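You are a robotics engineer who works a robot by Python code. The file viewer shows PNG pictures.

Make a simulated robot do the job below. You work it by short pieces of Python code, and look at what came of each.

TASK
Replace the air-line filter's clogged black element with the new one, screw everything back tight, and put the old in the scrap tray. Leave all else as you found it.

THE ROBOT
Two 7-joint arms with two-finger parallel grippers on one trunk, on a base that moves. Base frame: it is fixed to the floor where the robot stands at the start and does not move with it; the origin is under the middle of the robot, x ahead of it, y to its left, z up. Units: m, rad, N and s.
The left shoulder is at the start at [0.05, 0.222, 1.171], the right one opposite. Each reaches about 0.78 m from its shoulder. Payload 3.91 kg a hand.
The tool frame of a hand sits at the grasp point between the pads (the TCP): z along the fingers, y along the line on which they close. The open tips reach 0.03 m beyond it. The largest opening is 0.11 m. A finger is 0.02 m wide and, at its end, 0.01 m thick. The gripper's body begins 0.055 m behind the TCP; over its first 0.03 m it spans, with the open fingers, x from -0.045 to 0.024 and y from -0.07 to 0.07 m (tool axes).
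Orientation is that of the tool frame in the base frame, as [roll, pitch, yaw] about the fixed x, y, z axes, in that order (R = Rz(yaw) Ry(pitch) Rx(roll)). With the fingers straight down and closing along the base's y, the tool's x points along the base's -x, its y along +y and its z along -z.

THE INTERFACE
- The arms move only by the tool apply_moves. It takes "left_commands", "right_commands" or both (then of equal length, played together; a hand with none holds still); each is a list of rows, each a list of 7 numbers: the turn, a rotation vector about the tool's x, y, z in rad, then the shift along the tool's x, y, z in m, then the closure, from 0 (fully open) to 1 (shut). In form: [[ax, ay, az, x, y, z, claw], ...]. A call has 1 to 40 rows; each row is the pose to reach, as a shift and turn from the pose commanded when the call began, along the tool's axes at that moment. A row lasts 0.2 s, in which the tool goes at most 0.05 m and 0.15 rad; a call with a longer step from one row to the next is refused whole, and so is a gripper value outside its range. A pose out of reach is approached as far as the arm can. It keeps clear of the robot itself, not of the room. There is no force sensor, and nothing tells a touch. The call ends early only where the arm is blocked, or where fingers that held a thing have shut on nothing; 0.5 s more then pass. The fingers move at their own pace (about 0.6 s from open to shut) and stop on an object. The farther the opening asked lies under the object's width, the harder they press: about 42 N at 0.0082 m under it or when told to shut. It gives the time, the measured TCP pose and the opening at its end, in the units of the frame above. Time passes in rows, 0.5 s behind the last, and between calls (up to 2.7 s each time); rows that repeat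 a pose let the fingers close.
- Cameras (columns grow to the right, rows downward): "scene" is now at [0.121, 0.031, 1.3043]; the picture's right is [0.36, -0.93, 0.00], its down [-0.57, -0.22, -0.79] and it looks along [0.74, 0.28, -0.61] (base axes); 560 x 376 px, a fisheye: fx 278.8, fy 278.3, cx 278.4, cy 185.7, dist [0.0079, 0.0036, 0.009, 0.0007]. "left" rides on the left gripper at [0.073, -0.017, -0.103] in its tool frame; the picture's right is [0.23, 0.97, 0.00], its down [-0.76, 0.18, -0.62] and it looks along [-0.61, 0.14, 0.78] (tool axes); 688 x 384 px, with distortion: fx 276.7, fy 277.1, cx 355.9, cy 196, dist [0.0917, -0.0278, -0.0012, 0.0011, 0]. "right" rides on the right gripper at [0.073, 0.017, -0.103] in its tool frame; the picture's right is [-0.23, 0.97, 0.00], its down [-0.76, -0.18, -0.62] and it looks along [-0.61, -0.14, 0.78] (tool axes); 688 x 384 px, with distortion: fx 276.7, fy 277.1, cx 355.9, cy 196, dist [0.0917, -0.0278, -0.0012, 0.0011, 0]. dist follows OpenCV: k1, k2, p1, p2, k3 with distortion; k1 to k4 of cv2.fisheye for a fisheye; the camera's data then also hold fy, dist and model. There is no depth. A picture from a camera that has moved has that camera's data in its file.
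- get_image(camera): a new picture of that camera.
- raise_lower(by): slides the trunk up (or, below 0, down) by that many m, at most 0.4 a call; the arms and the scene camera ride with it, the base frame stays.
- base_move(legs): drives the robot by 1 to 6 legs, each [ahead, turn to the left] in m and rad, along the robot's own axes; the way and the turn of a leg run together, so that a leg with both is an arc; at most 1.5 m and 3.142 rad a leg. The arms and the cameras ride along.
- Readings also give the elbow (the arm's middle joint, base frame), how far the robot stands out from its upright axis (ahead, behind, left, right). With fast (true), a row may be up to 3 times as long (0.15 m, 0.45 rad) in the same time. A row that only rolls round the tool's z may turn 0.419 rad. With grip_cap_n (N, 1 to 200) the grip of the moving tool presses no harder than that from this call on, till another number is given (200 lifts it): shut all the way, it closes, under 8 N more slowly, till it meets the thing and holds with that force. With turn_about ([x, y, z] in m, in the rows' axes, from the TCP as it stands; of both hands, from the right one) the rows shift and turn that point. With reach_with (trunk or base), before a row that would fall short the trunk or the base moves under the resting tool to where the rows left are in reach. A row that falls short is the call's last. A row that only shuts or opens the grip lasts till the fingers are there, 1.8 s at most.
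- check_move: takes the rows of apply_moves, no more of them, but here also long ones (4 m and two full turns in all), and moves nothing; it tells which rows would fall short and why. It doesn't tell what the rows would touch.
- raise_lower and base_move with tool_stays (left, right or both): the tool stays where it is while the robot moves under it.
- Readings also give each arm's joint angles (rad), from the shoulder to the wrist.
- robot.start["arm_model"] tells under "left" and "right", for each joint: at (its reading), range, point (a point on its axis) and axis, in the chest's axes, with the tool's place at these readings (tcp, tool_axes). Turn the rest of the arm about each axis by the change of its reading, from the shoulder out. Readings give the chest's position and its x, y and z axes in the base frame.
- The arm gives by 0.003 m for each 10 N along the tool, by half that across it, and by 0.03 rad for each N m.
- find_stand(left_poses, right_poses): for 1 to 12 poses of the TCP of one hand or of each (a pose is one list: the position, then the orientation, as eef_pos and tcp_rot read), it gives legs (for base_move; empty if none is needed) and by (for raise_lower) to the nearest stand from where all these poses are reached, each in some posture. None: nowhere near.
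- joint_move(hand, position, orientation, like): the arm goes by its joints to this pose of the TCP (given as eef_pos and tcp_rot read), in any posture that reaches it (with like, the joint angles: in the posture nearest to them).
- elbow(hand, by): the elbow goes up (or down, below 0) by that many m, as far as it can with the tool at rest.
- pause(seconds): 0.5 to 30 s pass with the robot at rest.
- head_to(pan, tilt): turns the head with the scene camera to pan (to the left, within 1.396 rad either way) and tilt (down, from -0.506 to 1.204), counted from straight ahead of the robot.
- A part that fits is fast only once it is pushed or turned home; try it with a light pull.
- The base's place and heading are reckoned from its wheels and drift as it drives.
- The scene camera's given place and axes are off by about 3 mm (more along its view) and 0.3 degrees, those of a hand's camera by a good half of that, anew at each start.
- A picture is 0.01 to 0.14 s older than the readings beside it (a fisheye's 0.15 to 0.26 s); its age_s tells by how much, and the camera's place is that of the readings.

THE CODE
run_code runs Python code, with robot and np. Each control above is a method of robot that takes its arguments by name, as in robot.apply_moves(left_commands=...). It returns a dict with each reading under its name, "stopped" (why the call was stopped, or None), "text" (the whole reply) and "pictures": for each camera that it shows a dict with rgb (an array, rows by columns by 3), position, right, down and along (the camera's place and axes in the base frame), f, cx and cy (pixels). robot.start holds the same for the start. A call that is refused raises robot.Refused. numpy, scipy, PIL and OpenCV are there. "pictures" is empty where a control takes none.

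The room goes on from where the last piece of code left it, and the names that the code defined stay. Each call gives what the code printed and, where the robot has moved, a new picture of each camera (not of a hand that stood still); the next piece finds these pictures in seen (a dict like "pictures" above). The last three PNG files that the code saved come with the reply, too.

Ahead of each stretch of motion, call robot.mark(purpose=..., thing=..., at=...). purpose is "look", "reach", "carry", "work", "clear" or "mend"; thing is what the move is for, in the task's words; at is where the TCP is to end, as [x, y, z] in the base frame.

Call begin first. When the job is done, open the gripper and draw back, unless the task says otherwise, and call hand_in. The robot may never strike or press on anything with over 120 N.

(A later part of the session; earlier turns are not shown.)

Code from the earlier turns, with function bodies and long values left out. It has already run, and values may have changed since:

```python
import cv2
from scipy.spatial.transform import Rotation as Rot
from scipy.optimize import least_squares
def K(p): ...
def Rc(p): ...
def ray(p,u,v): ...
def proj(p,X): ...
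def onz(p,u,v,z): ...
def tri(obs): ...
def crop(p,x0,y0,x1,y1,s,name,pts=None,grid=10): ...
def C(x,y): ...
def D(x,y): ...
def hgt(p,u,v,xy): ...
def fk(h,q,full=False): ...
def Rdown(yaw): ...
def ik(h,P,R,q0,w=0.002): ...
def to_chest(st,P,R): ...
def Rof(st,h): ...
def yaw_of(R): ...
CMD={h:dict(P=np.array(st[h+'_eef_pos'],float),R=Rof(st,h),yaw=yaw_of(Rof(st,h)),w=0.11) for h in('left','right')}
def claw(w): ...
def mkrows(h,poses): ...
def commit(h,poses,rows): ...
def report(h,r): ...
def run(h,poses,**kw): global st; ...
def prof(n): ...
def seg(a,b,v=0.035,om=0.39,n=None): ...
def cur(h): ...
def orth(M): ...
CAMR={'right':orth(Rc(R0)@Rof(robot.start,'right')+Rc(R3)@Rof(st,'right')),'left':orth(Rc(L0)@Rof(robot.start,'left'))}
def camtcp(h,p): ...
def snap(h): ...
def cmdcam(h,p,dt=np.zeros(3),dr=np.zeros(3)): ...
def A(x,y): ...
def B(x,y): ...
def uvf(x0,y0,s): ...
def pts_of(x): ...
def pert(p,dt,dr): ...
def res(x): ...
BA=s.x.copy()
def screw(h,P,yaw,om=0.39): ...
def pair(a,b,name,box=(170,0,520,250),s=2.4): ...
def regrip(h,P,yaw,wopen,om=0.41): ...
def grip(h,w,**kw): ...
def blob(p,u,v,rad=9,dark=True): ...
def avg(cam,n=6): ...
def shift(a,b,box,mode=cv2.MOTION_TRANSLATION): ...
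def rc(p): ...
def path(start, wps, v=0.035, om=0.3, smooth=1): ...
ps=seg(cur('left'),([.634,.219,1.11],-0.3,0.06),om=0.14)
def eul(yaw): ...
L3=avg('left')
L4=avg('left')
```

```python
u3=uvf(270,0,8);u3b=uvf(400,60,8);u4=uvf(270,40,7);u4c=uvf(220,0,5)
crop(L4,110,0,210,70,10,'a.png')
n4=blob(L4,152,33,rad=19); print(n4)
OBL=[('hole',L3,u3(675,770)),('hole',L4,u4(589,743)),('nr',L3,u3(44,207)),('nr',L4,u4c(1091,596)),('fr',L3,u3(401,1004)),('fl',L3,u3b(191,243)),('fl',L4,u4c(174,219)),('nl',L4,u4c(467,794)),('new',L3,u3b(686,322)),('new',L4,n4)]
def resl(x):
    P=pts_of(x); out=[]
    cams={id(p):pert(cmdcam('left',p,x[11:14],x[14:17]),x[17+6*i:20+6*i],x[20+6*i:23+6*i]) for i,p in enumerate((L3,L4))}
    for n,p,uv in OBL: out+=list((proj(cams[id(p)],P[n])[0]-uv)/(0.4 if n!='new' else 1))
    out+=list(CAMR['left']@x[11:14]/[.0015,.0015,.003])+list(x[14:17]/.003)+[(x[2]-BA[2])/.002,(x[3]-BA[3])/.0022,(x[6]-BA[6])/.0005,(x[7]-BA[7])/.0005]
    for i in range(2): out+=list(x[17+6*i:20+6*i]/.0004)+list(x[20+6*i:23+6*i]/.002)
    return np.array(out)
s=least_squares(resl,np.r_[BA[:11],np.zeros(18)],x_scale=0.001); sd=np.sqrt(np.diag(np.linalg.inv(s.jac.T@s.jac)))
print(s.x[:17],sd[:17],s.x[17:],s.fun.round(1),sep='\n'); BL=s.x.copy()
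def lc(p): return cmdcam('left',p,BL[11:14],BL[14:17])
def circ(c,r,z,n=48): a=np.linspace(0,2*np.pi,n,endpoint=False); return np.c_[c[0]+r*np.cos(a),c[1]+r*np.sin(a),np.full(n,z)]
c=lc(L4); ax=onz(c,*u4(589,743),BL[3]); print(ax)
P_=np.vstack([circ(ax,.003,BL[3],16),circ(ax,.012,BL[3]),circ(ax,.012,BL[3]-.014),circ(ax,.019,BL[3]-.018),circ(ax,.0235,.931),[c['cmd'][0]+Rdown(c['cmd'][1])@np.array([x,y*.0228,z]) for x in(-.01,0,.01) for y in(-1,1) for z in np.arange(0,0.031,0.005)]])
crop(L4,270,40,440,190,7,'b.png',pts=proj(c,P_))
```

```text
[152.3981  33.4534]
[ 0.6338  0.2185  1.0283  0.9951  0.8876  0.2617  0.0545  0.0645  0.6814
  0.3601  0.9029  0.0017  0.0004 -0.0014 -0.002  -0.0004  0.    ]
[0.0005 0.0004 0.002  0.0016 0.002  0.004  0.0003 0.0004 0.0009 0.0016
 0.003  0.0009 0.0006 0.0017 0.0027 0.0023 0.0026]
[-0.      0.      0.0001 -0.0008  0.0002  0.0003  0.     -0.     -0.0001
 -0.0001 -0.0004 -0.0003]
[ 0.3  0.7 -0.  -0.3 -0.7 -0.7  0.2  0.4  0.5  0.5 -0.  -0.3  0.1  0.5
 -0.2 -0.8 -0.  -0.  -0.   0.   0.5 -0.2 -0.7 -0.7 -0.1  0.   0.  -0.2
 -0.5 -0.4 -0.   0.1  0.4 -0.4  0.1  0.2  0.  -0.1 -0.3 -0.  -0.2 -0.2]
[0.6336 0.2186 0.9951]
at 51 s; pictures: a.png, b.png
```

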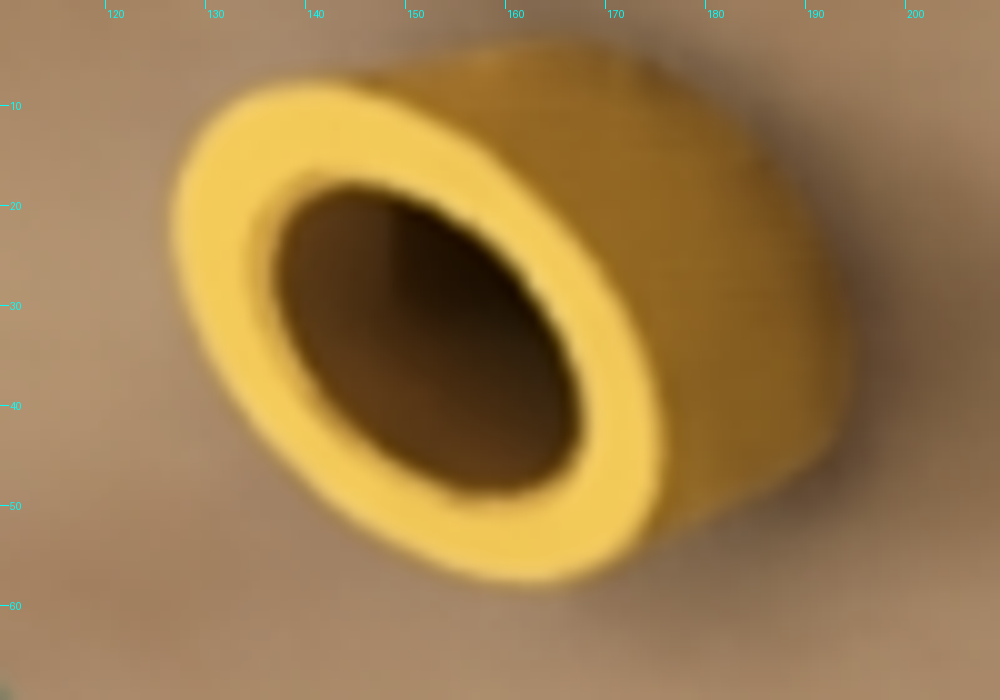

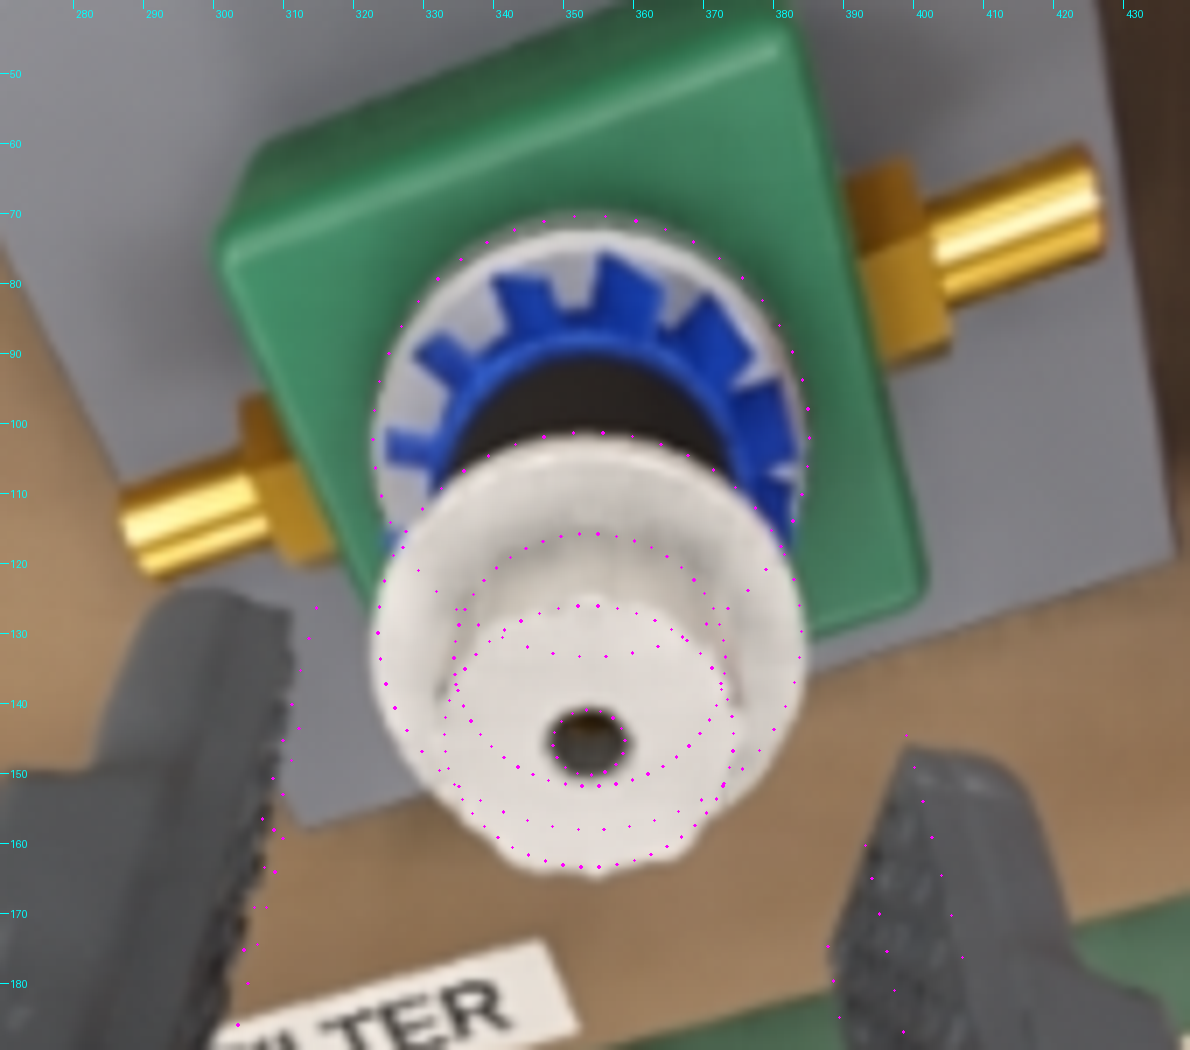

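```python
AXL=np.array([0.6337,0.2185]); ZN=1.0125
robot.mark(purpose='reach',thing='element nut',at=[*AXL,ZN])
a=([*AXL,ZN],-3.44,0.04)
r=run('left',seg(cur('left'),a,v=0.015)+[(a[0],a[1],0.0)])
L5=snap('left')
crop(L5,270,60,440,210,7,'a.png')
crop(avg('scene'),240,60,330,185,8,'b.png')
```

```text
left t 52.5 stopped None pos [0.6346, 0.2186, 1.013] err mm [0.9 0.1 0.5] rot err [-0.002  0.003  0.001] w 0.0246 yaw -3.44 q [1.602, 0.244, -1.51, 1.295, 1.587, -1.644, -2.709] trunk [-0.413, 0.07]
 cam-tcp [0.6349 0.2199 1.0125] minus cmd mm [1.2 1.4 0. ] z axis [-0.0007 -0.0012 -1.    ]
at 53 s; pictures: scene, left, a.png, b.png
```

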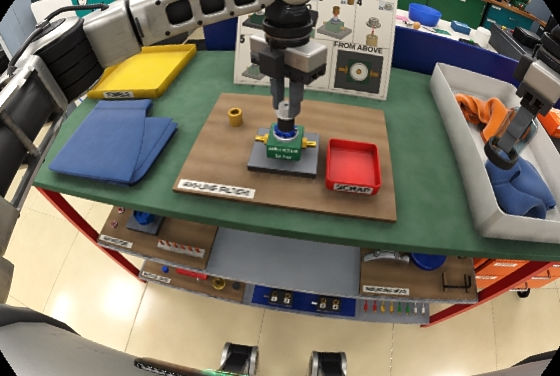

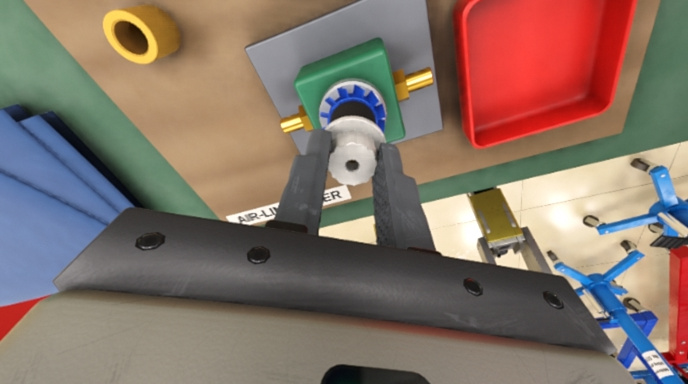

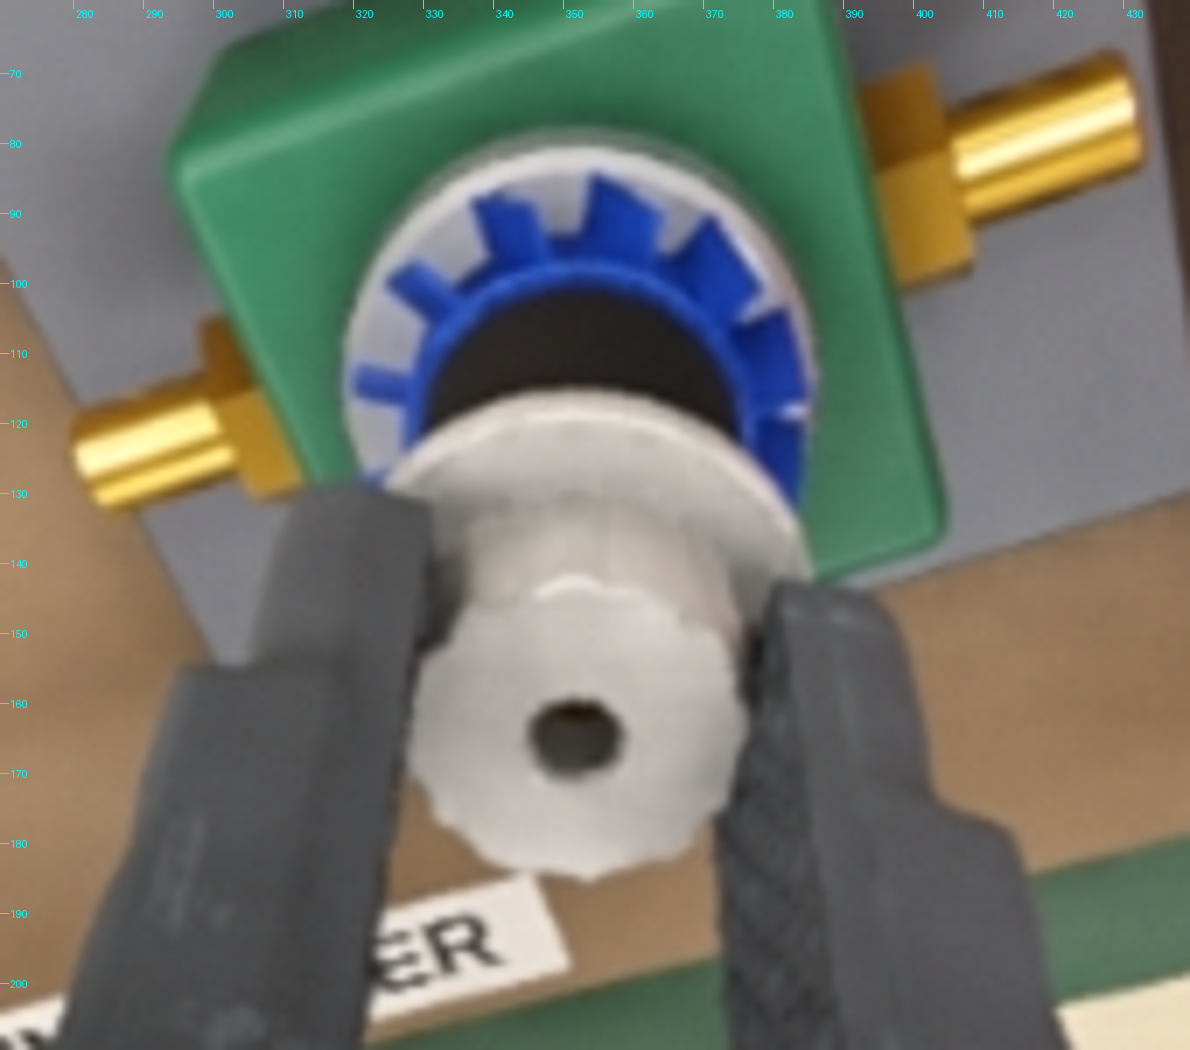

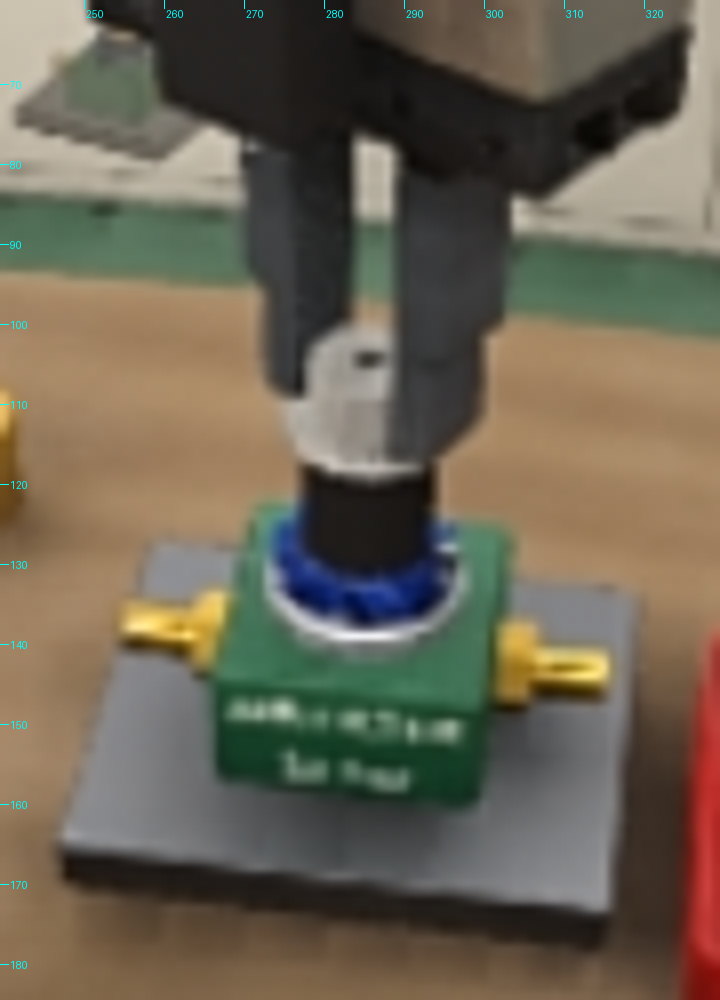

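```python
from scipy.ndimage import gaussian_filter1d
def edge(p,v0,v1,sgn,ch=None,u=(349,357)):
    a=p['rgb'][:,u[0]:u[1]].astype(float).mean(1); a=a.mean(1) if ch is None else a[:,ch]
    g=sgn*gaussian_filter1d(a,0.8,order=1); i=v0+np.argmax(g[v0:v1]); return round(i+0.5*(g[i-1]-g[i+1])/(g[i-1]-2*g[i]+g[i+1]),2)
def nutm(p): print('  boss',edge(p,73,84,1,0),'blue',edge(p,93,104,-1,2),'flange',edge(p,108,120,1),'hole',blob(p,352,165,rad=11).round(2))
L5=avg('left'); nutm(L5)
robot.mark(purpose='work',thing='element nut',at=[*AXL,ZN+0.003])
r=screw('left',[*AXL,ZN+0.003],2.14)
snap('left');L6=avg('left'); nutm(L6)
crop(L6,270,60,440,210,7,'a.png')
```

```text
boss 80.52 blue 99.98 flange 115.39 hole [351.69 164.9 ]
left t 56.1 stopped None pos [0.6345, 0.2185, 1.0139] err mm [ 0.8  0.  -1.6] rot err [-0.002  0.003  0.003] w 0.0246 yaw 2.14 q [1.632, 0.246, -1.552, 1.299, 1.621, -1.62, 2.876] trunk [-0.413, 0.07]
 cam-tcp [0.6348 0.2185 1.0131] minus cmd mm [ 1.1  0.  -2.4] z axis [ 0.0011 -0.0019 -1.    ]
  boss 80.2 blue 99.8 flange 115.4 hole [351.35 164.73]
at 56 s; pictures: scene, left, a.png
```

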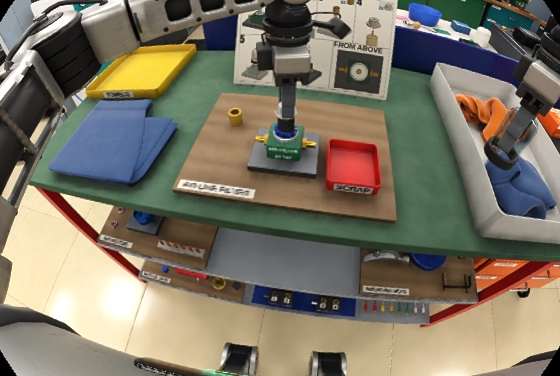

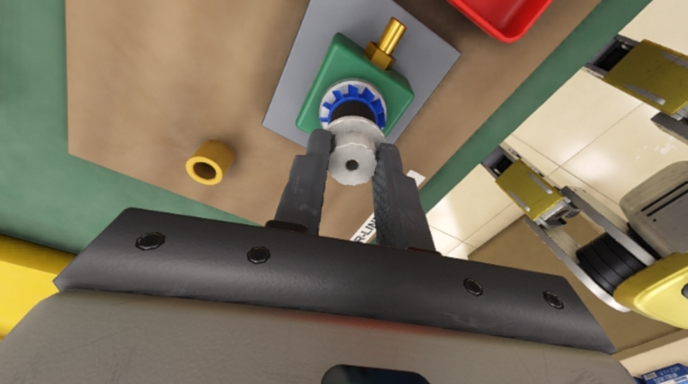

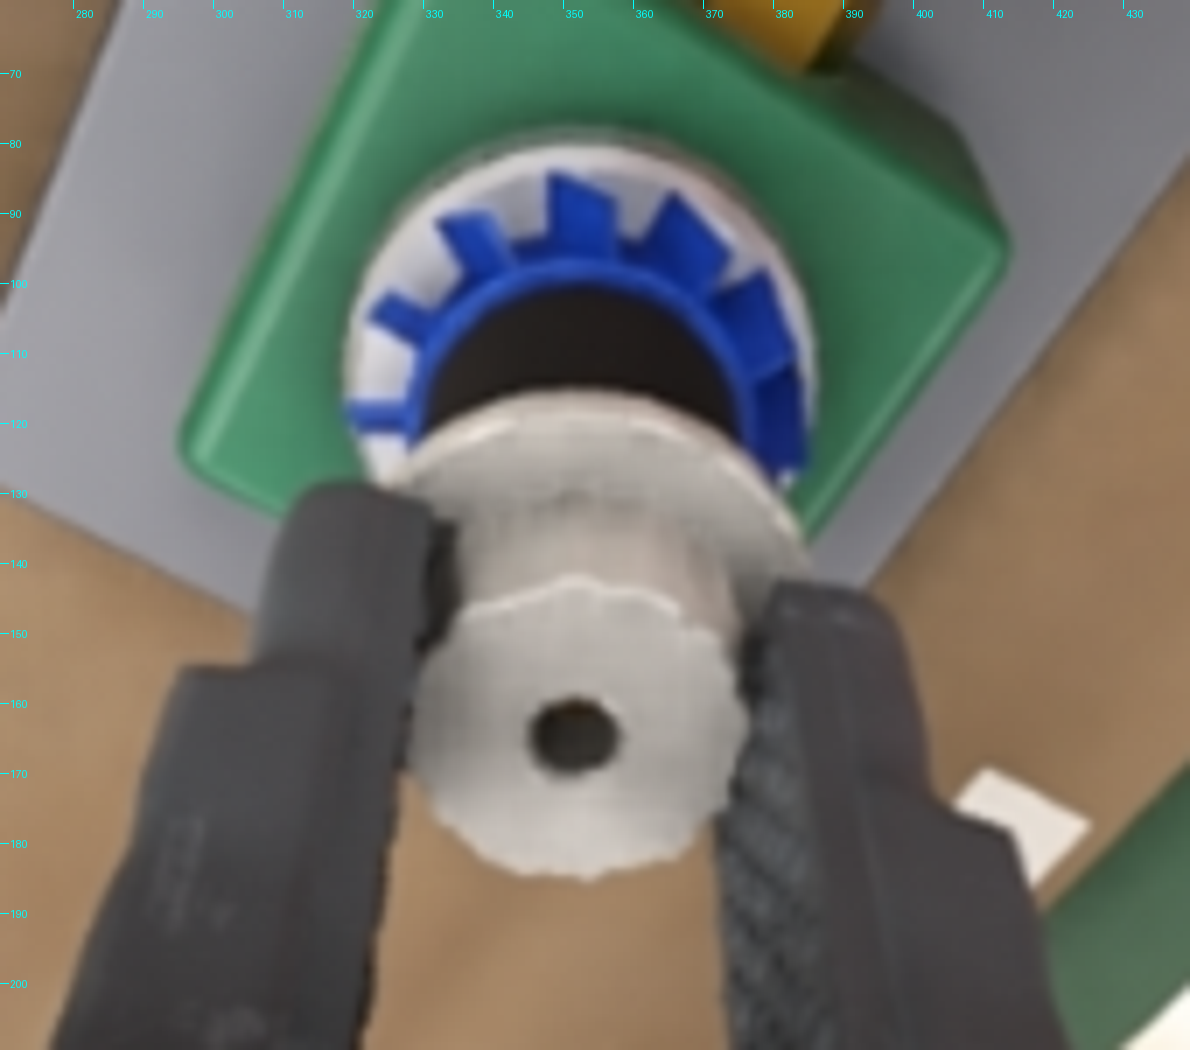

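```python
NT=5.58
def nut_stroke():
    global NT,La,Lb
    z=ZN+NT/(2*np.pi)*0.001
    robot.mark(purpose='work',thing='element nut',at=[*AXL,z+0.0035])
    grip('left',0.038)
    b=(np.array([*AXL,z]),-3.62,0.038)
    run('left',seg(cur('left'),b,om=0.415)+[(b[0],b[1],0.0)])
    La=avg('left',3); nutm(La)
    r=screw('left',[*AXL,z+0.0035],2.14,om=0.415); NT+=5.76
    if 'out of reach' in r['text']: print(r['text'])
    p=snap('left'); Lb=avg('left',3); nutm(Lb)
    dz=(r['left_eef_pos'][2]+p['T'][2])/2-z; de=edge(La,73,84,1,0)-edge(Lb,73,84,1,0)
    print('turns',round(NT/2/np.pi,2),'dz',round(dz*1000,1),'edge',round(de,2)); return dz>0.0022 or de>0.8
for k in range(2):
    if nut_stroke(): break
pair(La,Lb,'a.png',box=(270,60,440,200),s=4.5)
```

```text
left t 56.8 stopped None pos [0.6344, 0.2175, 1.0161] err mm [ 0.7 -1.   0.6] rot err [-0.002  0.002  0.006] w 0.0378 yaw 2.14 q [1.634, 0.246, -1.548, 1.3, 1.623, -1.623, 2.88] trunk [-0.413, 0.07]
left t 60.6 stopped None pos [0.6338, 0.2194, 1.0144] err mm [0.1 0.9 1. ] rot err [ 0.002 -0.003 -0.005] w 0.025 yaw -3.62 q [1.604, 0.248, -1.506, 1.306, 1.58, -1.648, -2.887] trunk [-0.413, 0.07]
  boss 79.22 blue 98.81 flange 114.06 hole [352.07 163.11]
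left t 64.0 stopped None pos [0.6339, 0.2191, 1.0143] err mm [ 0.2  0.6 -2.6] rot err [ 0.001 -0.002  0.002] w 0.025 yaw 2.14 q [1.627, 0.25, -1.541, 1.307, 1.609, -1.625, 2.88] trunk [-0.413, 0.07]
 cam-tcp [0.6347 0.2193 1.0148] minus cmd mm [ 1.   0.8 -2.1] z axis [ 0.0068  0.0016 -1.    ]
  boss 78.93 blue 97.62 flange 114.11 hole [351.7  163.22]
turns 1.8 dz 1.2 edge 0.29
left t 64.7 stopped None pos [0.6331, 0.2176, 1.0168] err mm [-0.6 -0.9 -0.1] rot err [ 0.001 -0.002  0.003] w 0.0376 yaw 2.14 q [1.628, 0.248, -1.541, 1.307, 1.611, -1.625, 2.883] trunk [-0.413, 0.07]
left t 68.5 stopped None pos [0.6343, 0.218, 1.0154] err mm [ 0.6 -0.5  1.1] rot err [0.005 0.001 0.003] w 0.0246 yaw -3.62 q [1.625, 0.241, -1.527, 1.293, 1.604, -1.644, -2.883] trunk [-0.413, 0.07]
  boss 79.41 blue 98.88 flange 115.07 hole [351.61 164.53]
left t 71.9 stopped None pos [0.6337, 0.2183, 1.0155] err mm [ 0.  -0.2 -2.3] rot err [ 0.003 -0.001  0.002] w 0.0246 yaw 2.14 q [1.641, 0.248, -1.555, 1.306, 1.623, -1.62, 2.88] trunk [-0.413, 0.07]
 cam-tcp [0.6353 0.2189 1.0157] minus cmd mm [ 1.6  0.4 -2.1] z axis [ 0.0054  0.0025 -1.    ]
  boss 79.1 blue 97.99 flange 115.11 hole [351.38 164.36]
turns 2.72 dz 1.3 edge 0.31
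at 72 s; pictures: scene, a.png
```

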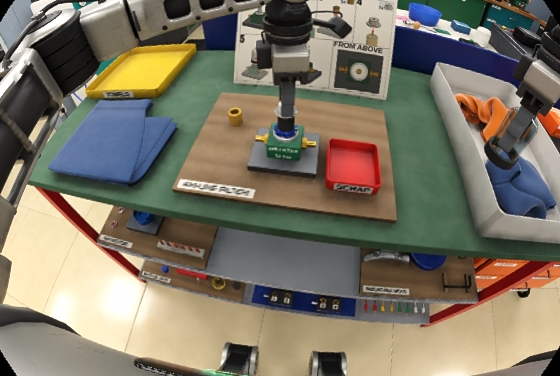

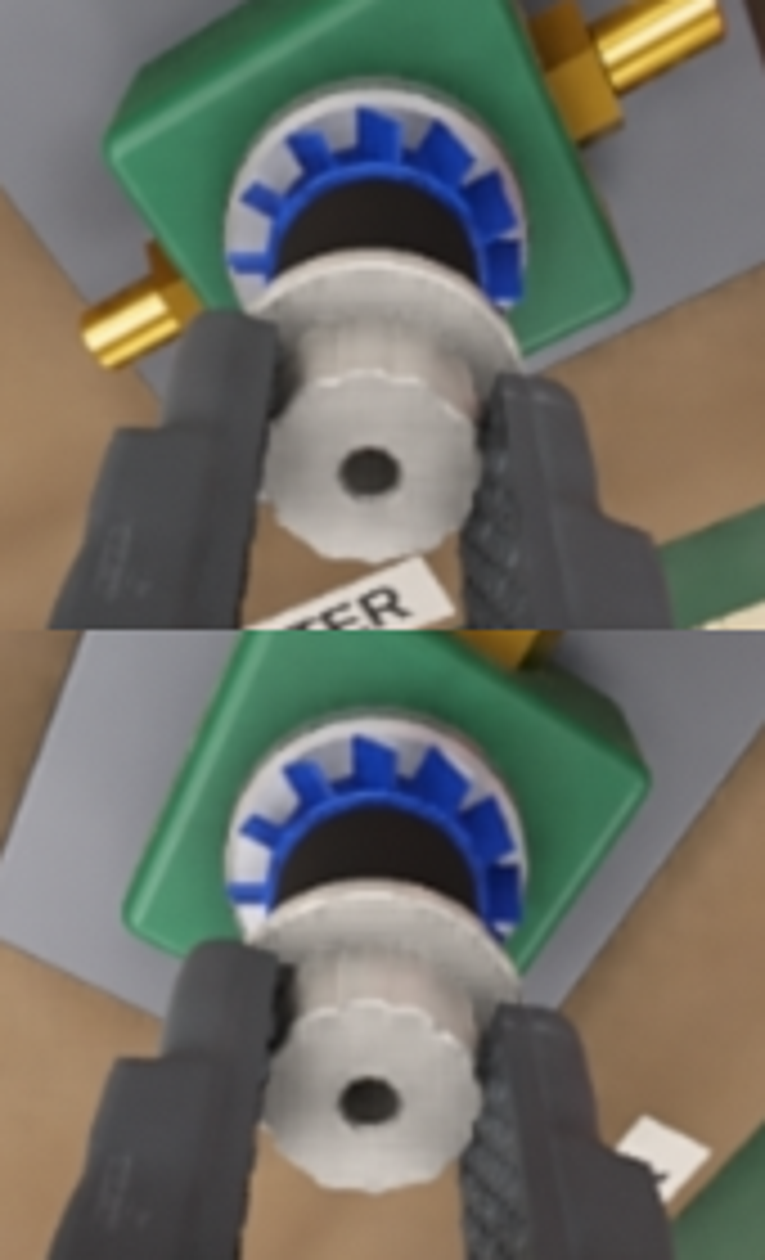

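```python
z=ZN+NT/(2*np.pi)*0.001; ZG=z
robot.mark(purpose='work',thing='element nut',at=[*AXL,z+0.0035])
grip('left',0.038)
b=(np.array([*AXL,z]),-3.62,0.038)
run('left',seg(cur('left'),b,om=0.415)+[(b[0],b[1],0.0)])
La=avg('left',3); nutm(La)
r=screw('left',[*AXL,z+0.0032],-1.1,om=0.415)
p=snap('left'); Lb=avg('left',3); nutm(Lb)
pair(La,Lb,'a.png',box=(270,60,440,200),s=4.5)
```

```text
left t 72.5 stopped None pos [0.6326, 0.2179, 1.0173] err mm [-1.1 -0.6 -0.5] rot err [ 0.001 -0.002  0.003] w 0.0379 yaw 2.14 q [1.642, 0.248, -1.553, 1.307, 1.625, -1.623, 2.883] trunk [-0.413, 0.07]
left t 76.3 stopped None pos [0.6351, 0.2189, 1.0142] err mm [ 1.4  0.4 -1. ] rot err [0.002 0.001 0.003] w 0.0248 yaw -3.62 q [1.6, 0.244, -1.503, 1.3, 1.576, -1.653, -2.88] trunk [-0.413, 0.07]
  boss 78.98 blue 98.31 flange 115.16 hole [351.84 164.91]
left t 78.3 stopped None pos [0.6337, 0.2182, 1.0184] err mm [ 0.  -0.3 -0. ] rot err [-0.003 -0.001  0.002] w 0.0248 yaw -1.1 q [1.606, 0.246, -1.503, 1.302, 1.585, -1.651, -0.36] trunk [-0.413, 0.07]
 cam-tcp [0.6337 0.2179 1.0182] minus cmd mm [ 0.  -0.6 -0.2] z axis [-0.0038 -0.0005 -1.    ]
  boss 76.72 blue 95.97 flange 115.15 hole [352.45 164.86]
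at 78 s; pictures: scene, left, a.png
```

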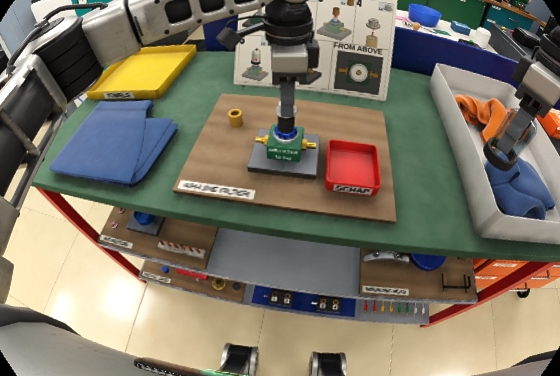

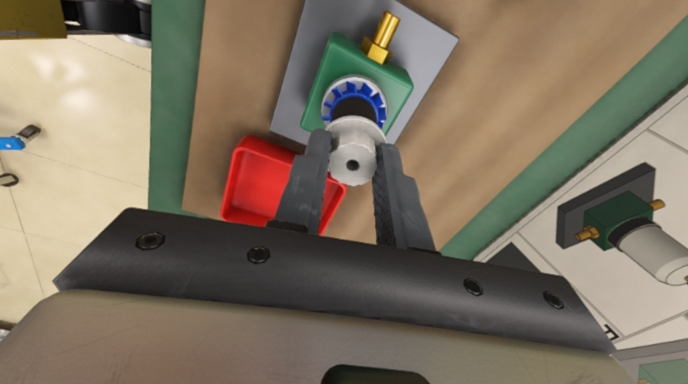

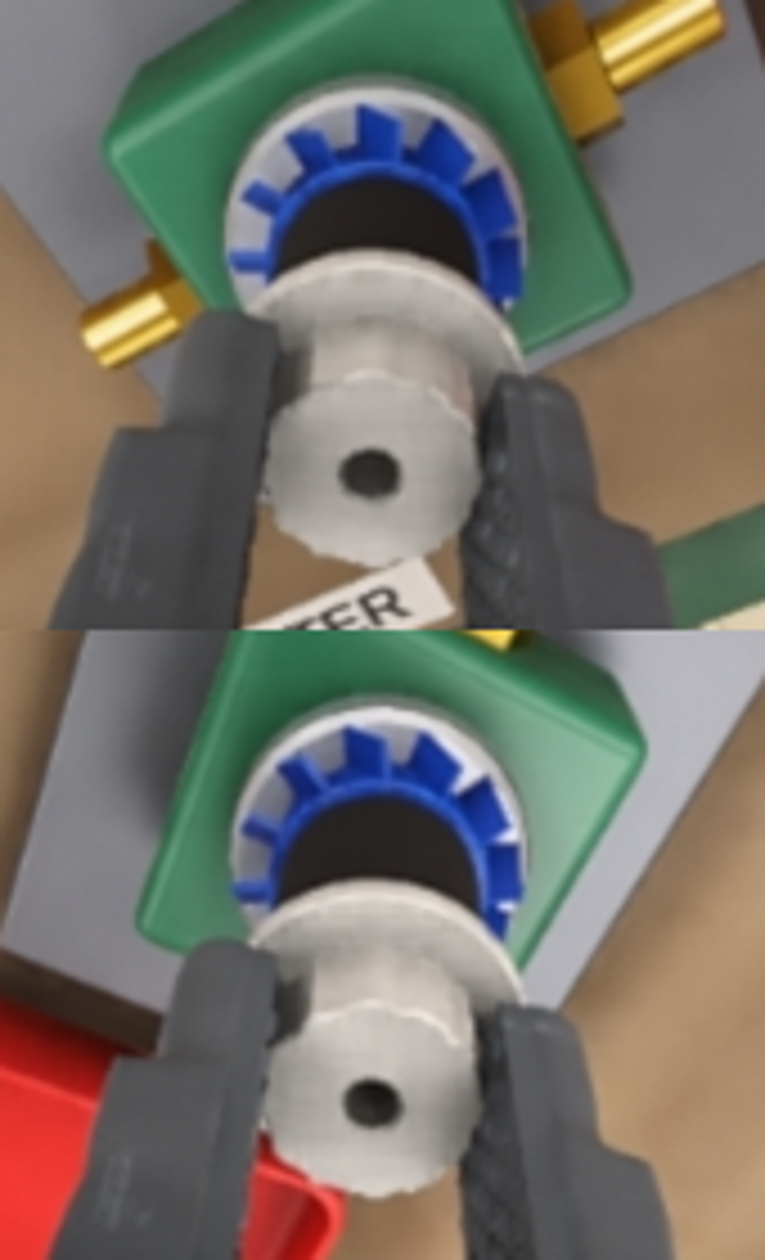

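```python
L7=Lb
def corner(p,u,v,w=3):
    g=p['rgb'].mean(2).astype(np.float32); c=np.array([[[u,v]]],np.float32)
    return cv2.cornerSubPix(g,c,(w,w),(-1,-1),(3,50,0.001))[0,0]
# label's far right corner and the board's corners
for name,guess in [('label fr',onz(lc(L4),*u4c(638,873),.875)),('label nr',onz(lc(L4),*u4c(665,937),.875)),('board fl',onz(lc(L3),540,156,.875))]:
    ob=[]
    for p in (L3,L4,L5,L6,L7):
        uv=proj(lc(p),guess)[0]; print(name,uv)
crop(L7,100,0,480,250,3,'a.png',grid=20)
print('board fl',tri([(lc(L3),*corner(L3,540,156)),(lc(L6),*corner(L6,68,153))]),corner(L3,540,156),corner(L6,68,153))
print('label fr',tri([(lc(L4),*u4c(638,873)),(lc(L6),*uvf(270,60,7)(988,767)),(lc(L5),*uvf(270,60,7)(533,872))]))
print('label nr',tri([(lc(L4),*u4c(665,937)),(lc(L6),*uvf(270,60,7)(1092,824)),(lc(L5),*uvf(270,60,7)(570,968))]))
print('new',tri([(lc(L3),*u3b(686,322)),(lc(L4),*n4),(lc(L6),*blob(L6,205,170,16))]))
NEW=tri([(lc(L3),*u3b(686,322)),(lc(L4),*n4),(lc(L6),*blob(L6,205,170,16))])[0]
crop(L6,175,130,250,195,12,'b.png',pts=proj(lc(L6),np.vstack([circ(NEW,.0145,NEW[2]),circ(NEW,.009,NEW[2]),circ(NEW,.0145,NEW[2]-.032)])))
```

```text
label fr [363.9477 -78.3789]
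label fr [347.1 174.1]
label fr [346.5322 184.8107]
label fr [410.7145 168.717 ]
label fr [253.1655 -37.8362]
label nr [ 356.8571 -111.6321]
label nr [352.5 186.9]
label nr [352.2693 197.9587]
label nr [425.0873 176.5961]
label nr [222.4026 -56.4083]
board fl [540. 156.]
board fl [ -38.7121 -121.4619]
board fl [ -50.4298 -110.2702]
board fl [ 65.9445 153.0419]
board fl [771.3445 -67.6978]
board fl (array([0.7757, 0.4593, 0.8757]), [0.0005, 0.0005]) [538.1785 154.846 ] [ 68.1654 152.8301]
label fr (array([0.5321, 0.2347, 0.8728]), [0.0006, 0.0004, 0.0007])
label nr (array([0.5113, 0.2302, 0.8708]), [0.0008, 0.0005, 0.0008])
new (array([0.6818, 0.3603, 0.902 ]), [0.0003, 0.0007, 0.0007])
at 78 s; pictures: a.png, b.png
```

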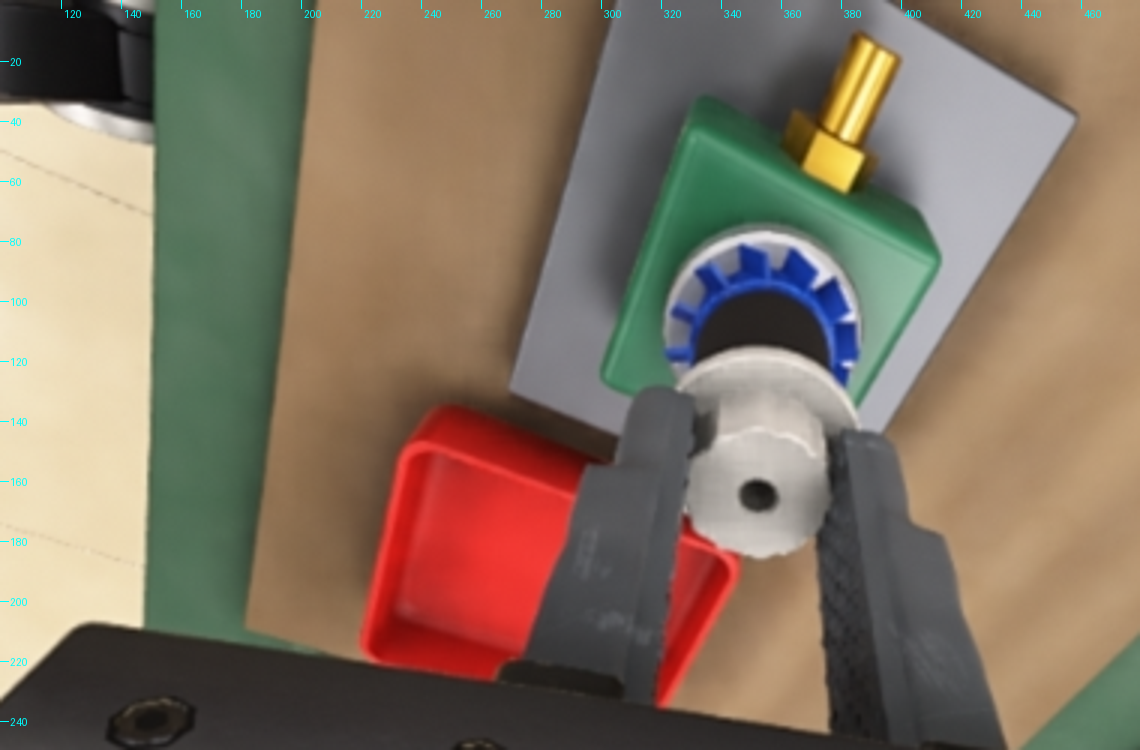

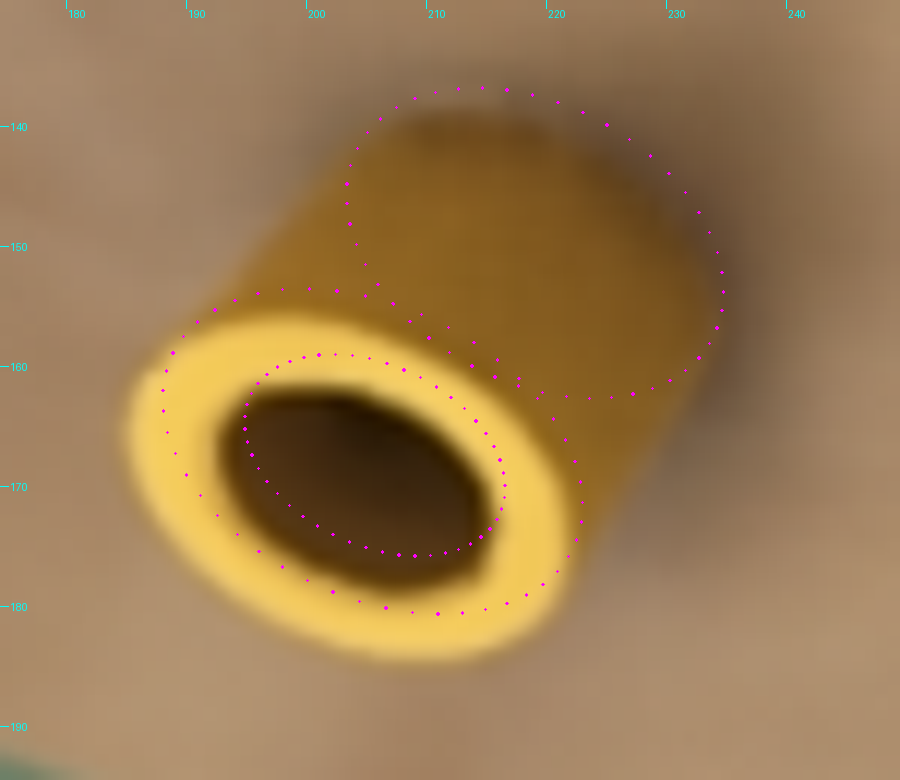

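```python
NP_=np.array([0.565,0.340]); YW=0.2
robot.mark(purpose='carry',thing='element nut',at=[*NP_,0.908])
mid=AXL+(NP_-AXL)*0.55
ps=path(cur('left'),[([*AXL,1.055],-1.1,0,0.015),([*mid,1.05],-0.5,0),([*NP_,0.985],YW,0),([*NP_,0.922],YW,0,0.03),([*NP_,0.908],YW,0,0.007)],om=0.25)
print(np.array([np.r_[a,b] for a,b,c in ps]))
print(robot.check_move(left_commands=mkrows('left',ps))['text'])
r=run('left',ps,fast=True); snap('left')
L8=avg('left',3); nutm(L8); crop(L8,270,60,440,210,6,'a.png')
S7=avg('scene'); crop(S7,190,85,330,200,8,'b.png')
```

```text
[[ 0.6337  0.2185  1.0276 -1.1   ]
 [ 0.6337  0.2185  1.0404 -1.0996]
 [ 0.6298  0.2255  1.0508 -1.0376]
 [ 0.6182  0.2459  1.0529 -0.8537]
 [ 0.6034  0.272   1.048  -0.6092]
 [ 0.5904  0.295   1.0351 -0.3646]
 [ 0.5791  0.315   1.0147 -0.12  ]
 [ 0.5702  0.3308  0.9909  0.0822]
 [ 0.5658  0.3385  0.9642  0.1811]
 [ 0.565   0.34    0.9384  0.2   ]
 [ 0.565   0.34    0.9208  0.2   ]
 [ 0.565   0.34    0.9123  0.2   ]
 [ 0.565   0.34    0.908   0.2   ]]
every row is in reach
left t 81.3 stopped None pos [0.5658, 0.34, 0.9069] err mm [ 0.8  0.  -1.1] rot err [-0.001  0.003 -0.004] w 0.0248 yaw 0.2 q [1.44, 0.672, -1.618, 1.611, 1.463, -1.449, 0.822] trunk [-0.413, 0.07]
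 cam-tcp [0.5664 0.3384 0.9078] minus cmd mm [ 1.4 -1.6 -0.2] z axis [-0.0054 -0.0014 -1.    ]
  boss 82.31 blue 103.32 flange 116.93 hole [352.05 164.72]
at 81 s; pictures: scene, left, a.png, b.png
```

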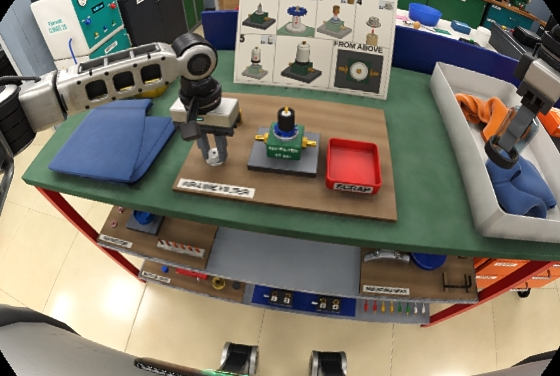

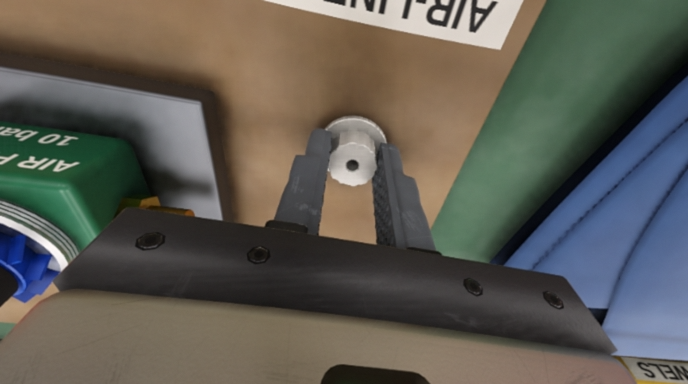

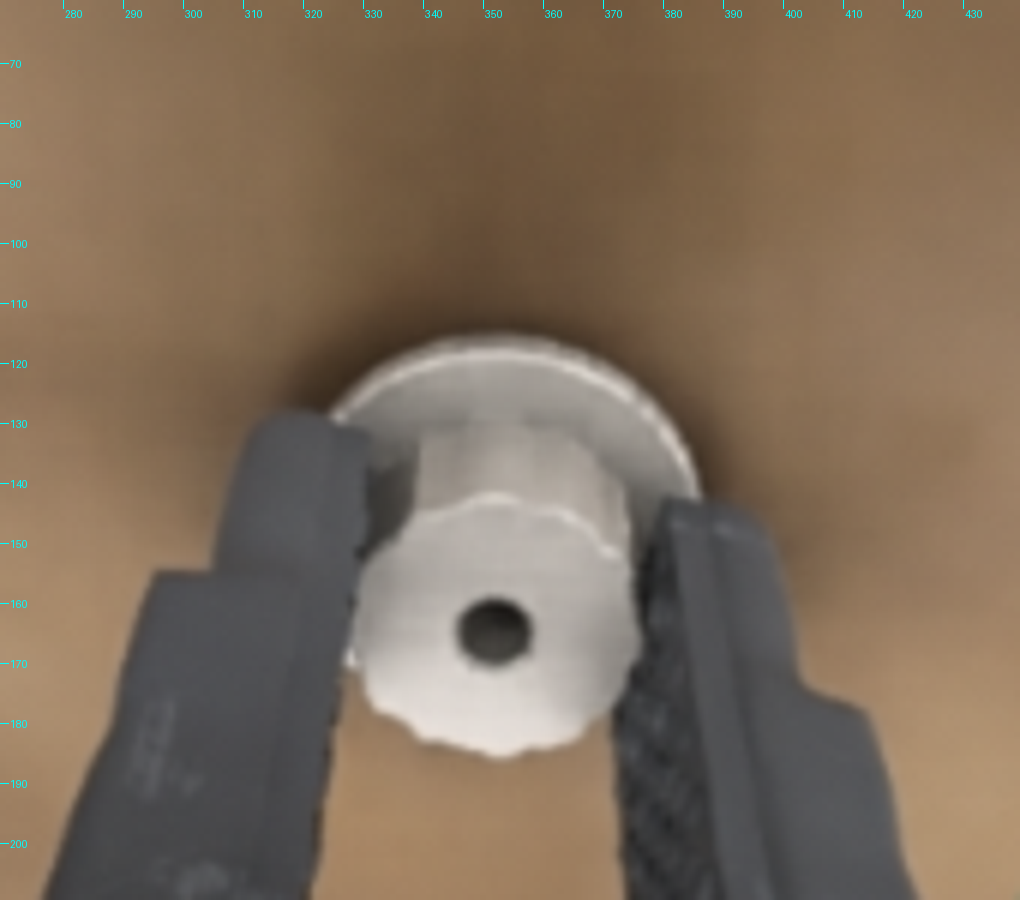

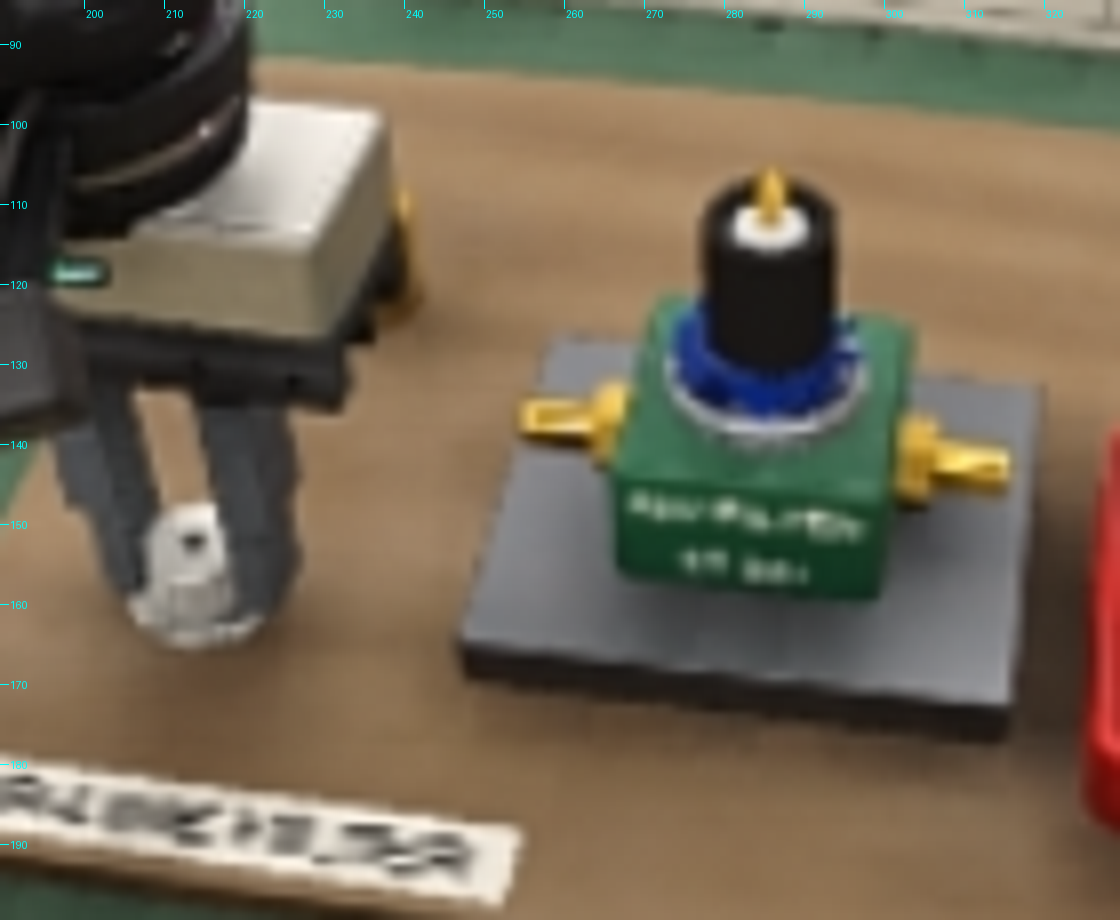

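```python
robot.mark(purpose='clear',thing='element nut',at=[*NP_,0.908])
grip('left',0.046)
L9=avg('left',3); nutm(L9)
ZE=0.9865
robot.mark(purpose='reach',thing='clogged black element',at=[*AXL,ZE])
ps=path(cur('left'),[([*NP_,0.99],YW,.05),([*(AXL+(NP_-AXL)*0.6),1.045],YW,.05),([*AXL,1.045],YW,.05),([*AXL,ZE],YW,.05,0.02)])
r=run('left',ps); snap('left')
L10=avg('left'); pair(L8,L9,'a.png',box=(270,60,440,200),s=4)
crop(L10,270,70,440,220,7,'b.png',pts=proj(lc(L10),np.vstack([circ(AXL,.015,.977),circ(AXL,.009,.977),circ(AXL,.015,.945)])))
```

```text
left t 81.9 stopped None pos [0.5658, 0.3399, 0.9068] err mm [ 0.8 -0.1 -1.2] rot err [0.003 0.001 0.004] w 0.0459 yaw 0.2 q [1.438, 0.672, -1.616, 1.611, 1.463, -1.45, 0.831] trunk [-0.413, 0.07]
  boss 81.0 blue 96.21 flange 114.63 hole [353.47 161.73]
left t 84.5 stopped None pos [0.6339, 0.2182, 0.9873] err mm [ 0.2 -0.3  0.8] rot err [0.003 0.001 0.004] w 0.0488 yaw 0.2 q [1.578, 0.248, -1.562, 1.304, 1.576, -1.585, 0.939] trunk [-0.413, 0.07]
 cam-tcp [0.6361 0.2179 0.9861] minus cmd mm [ 2.4 -0.6 -0.4] z axis [-0.0046 -0.0024 -1.    ]
at 84 s; pictures: scene, left, a.png, b.png
```

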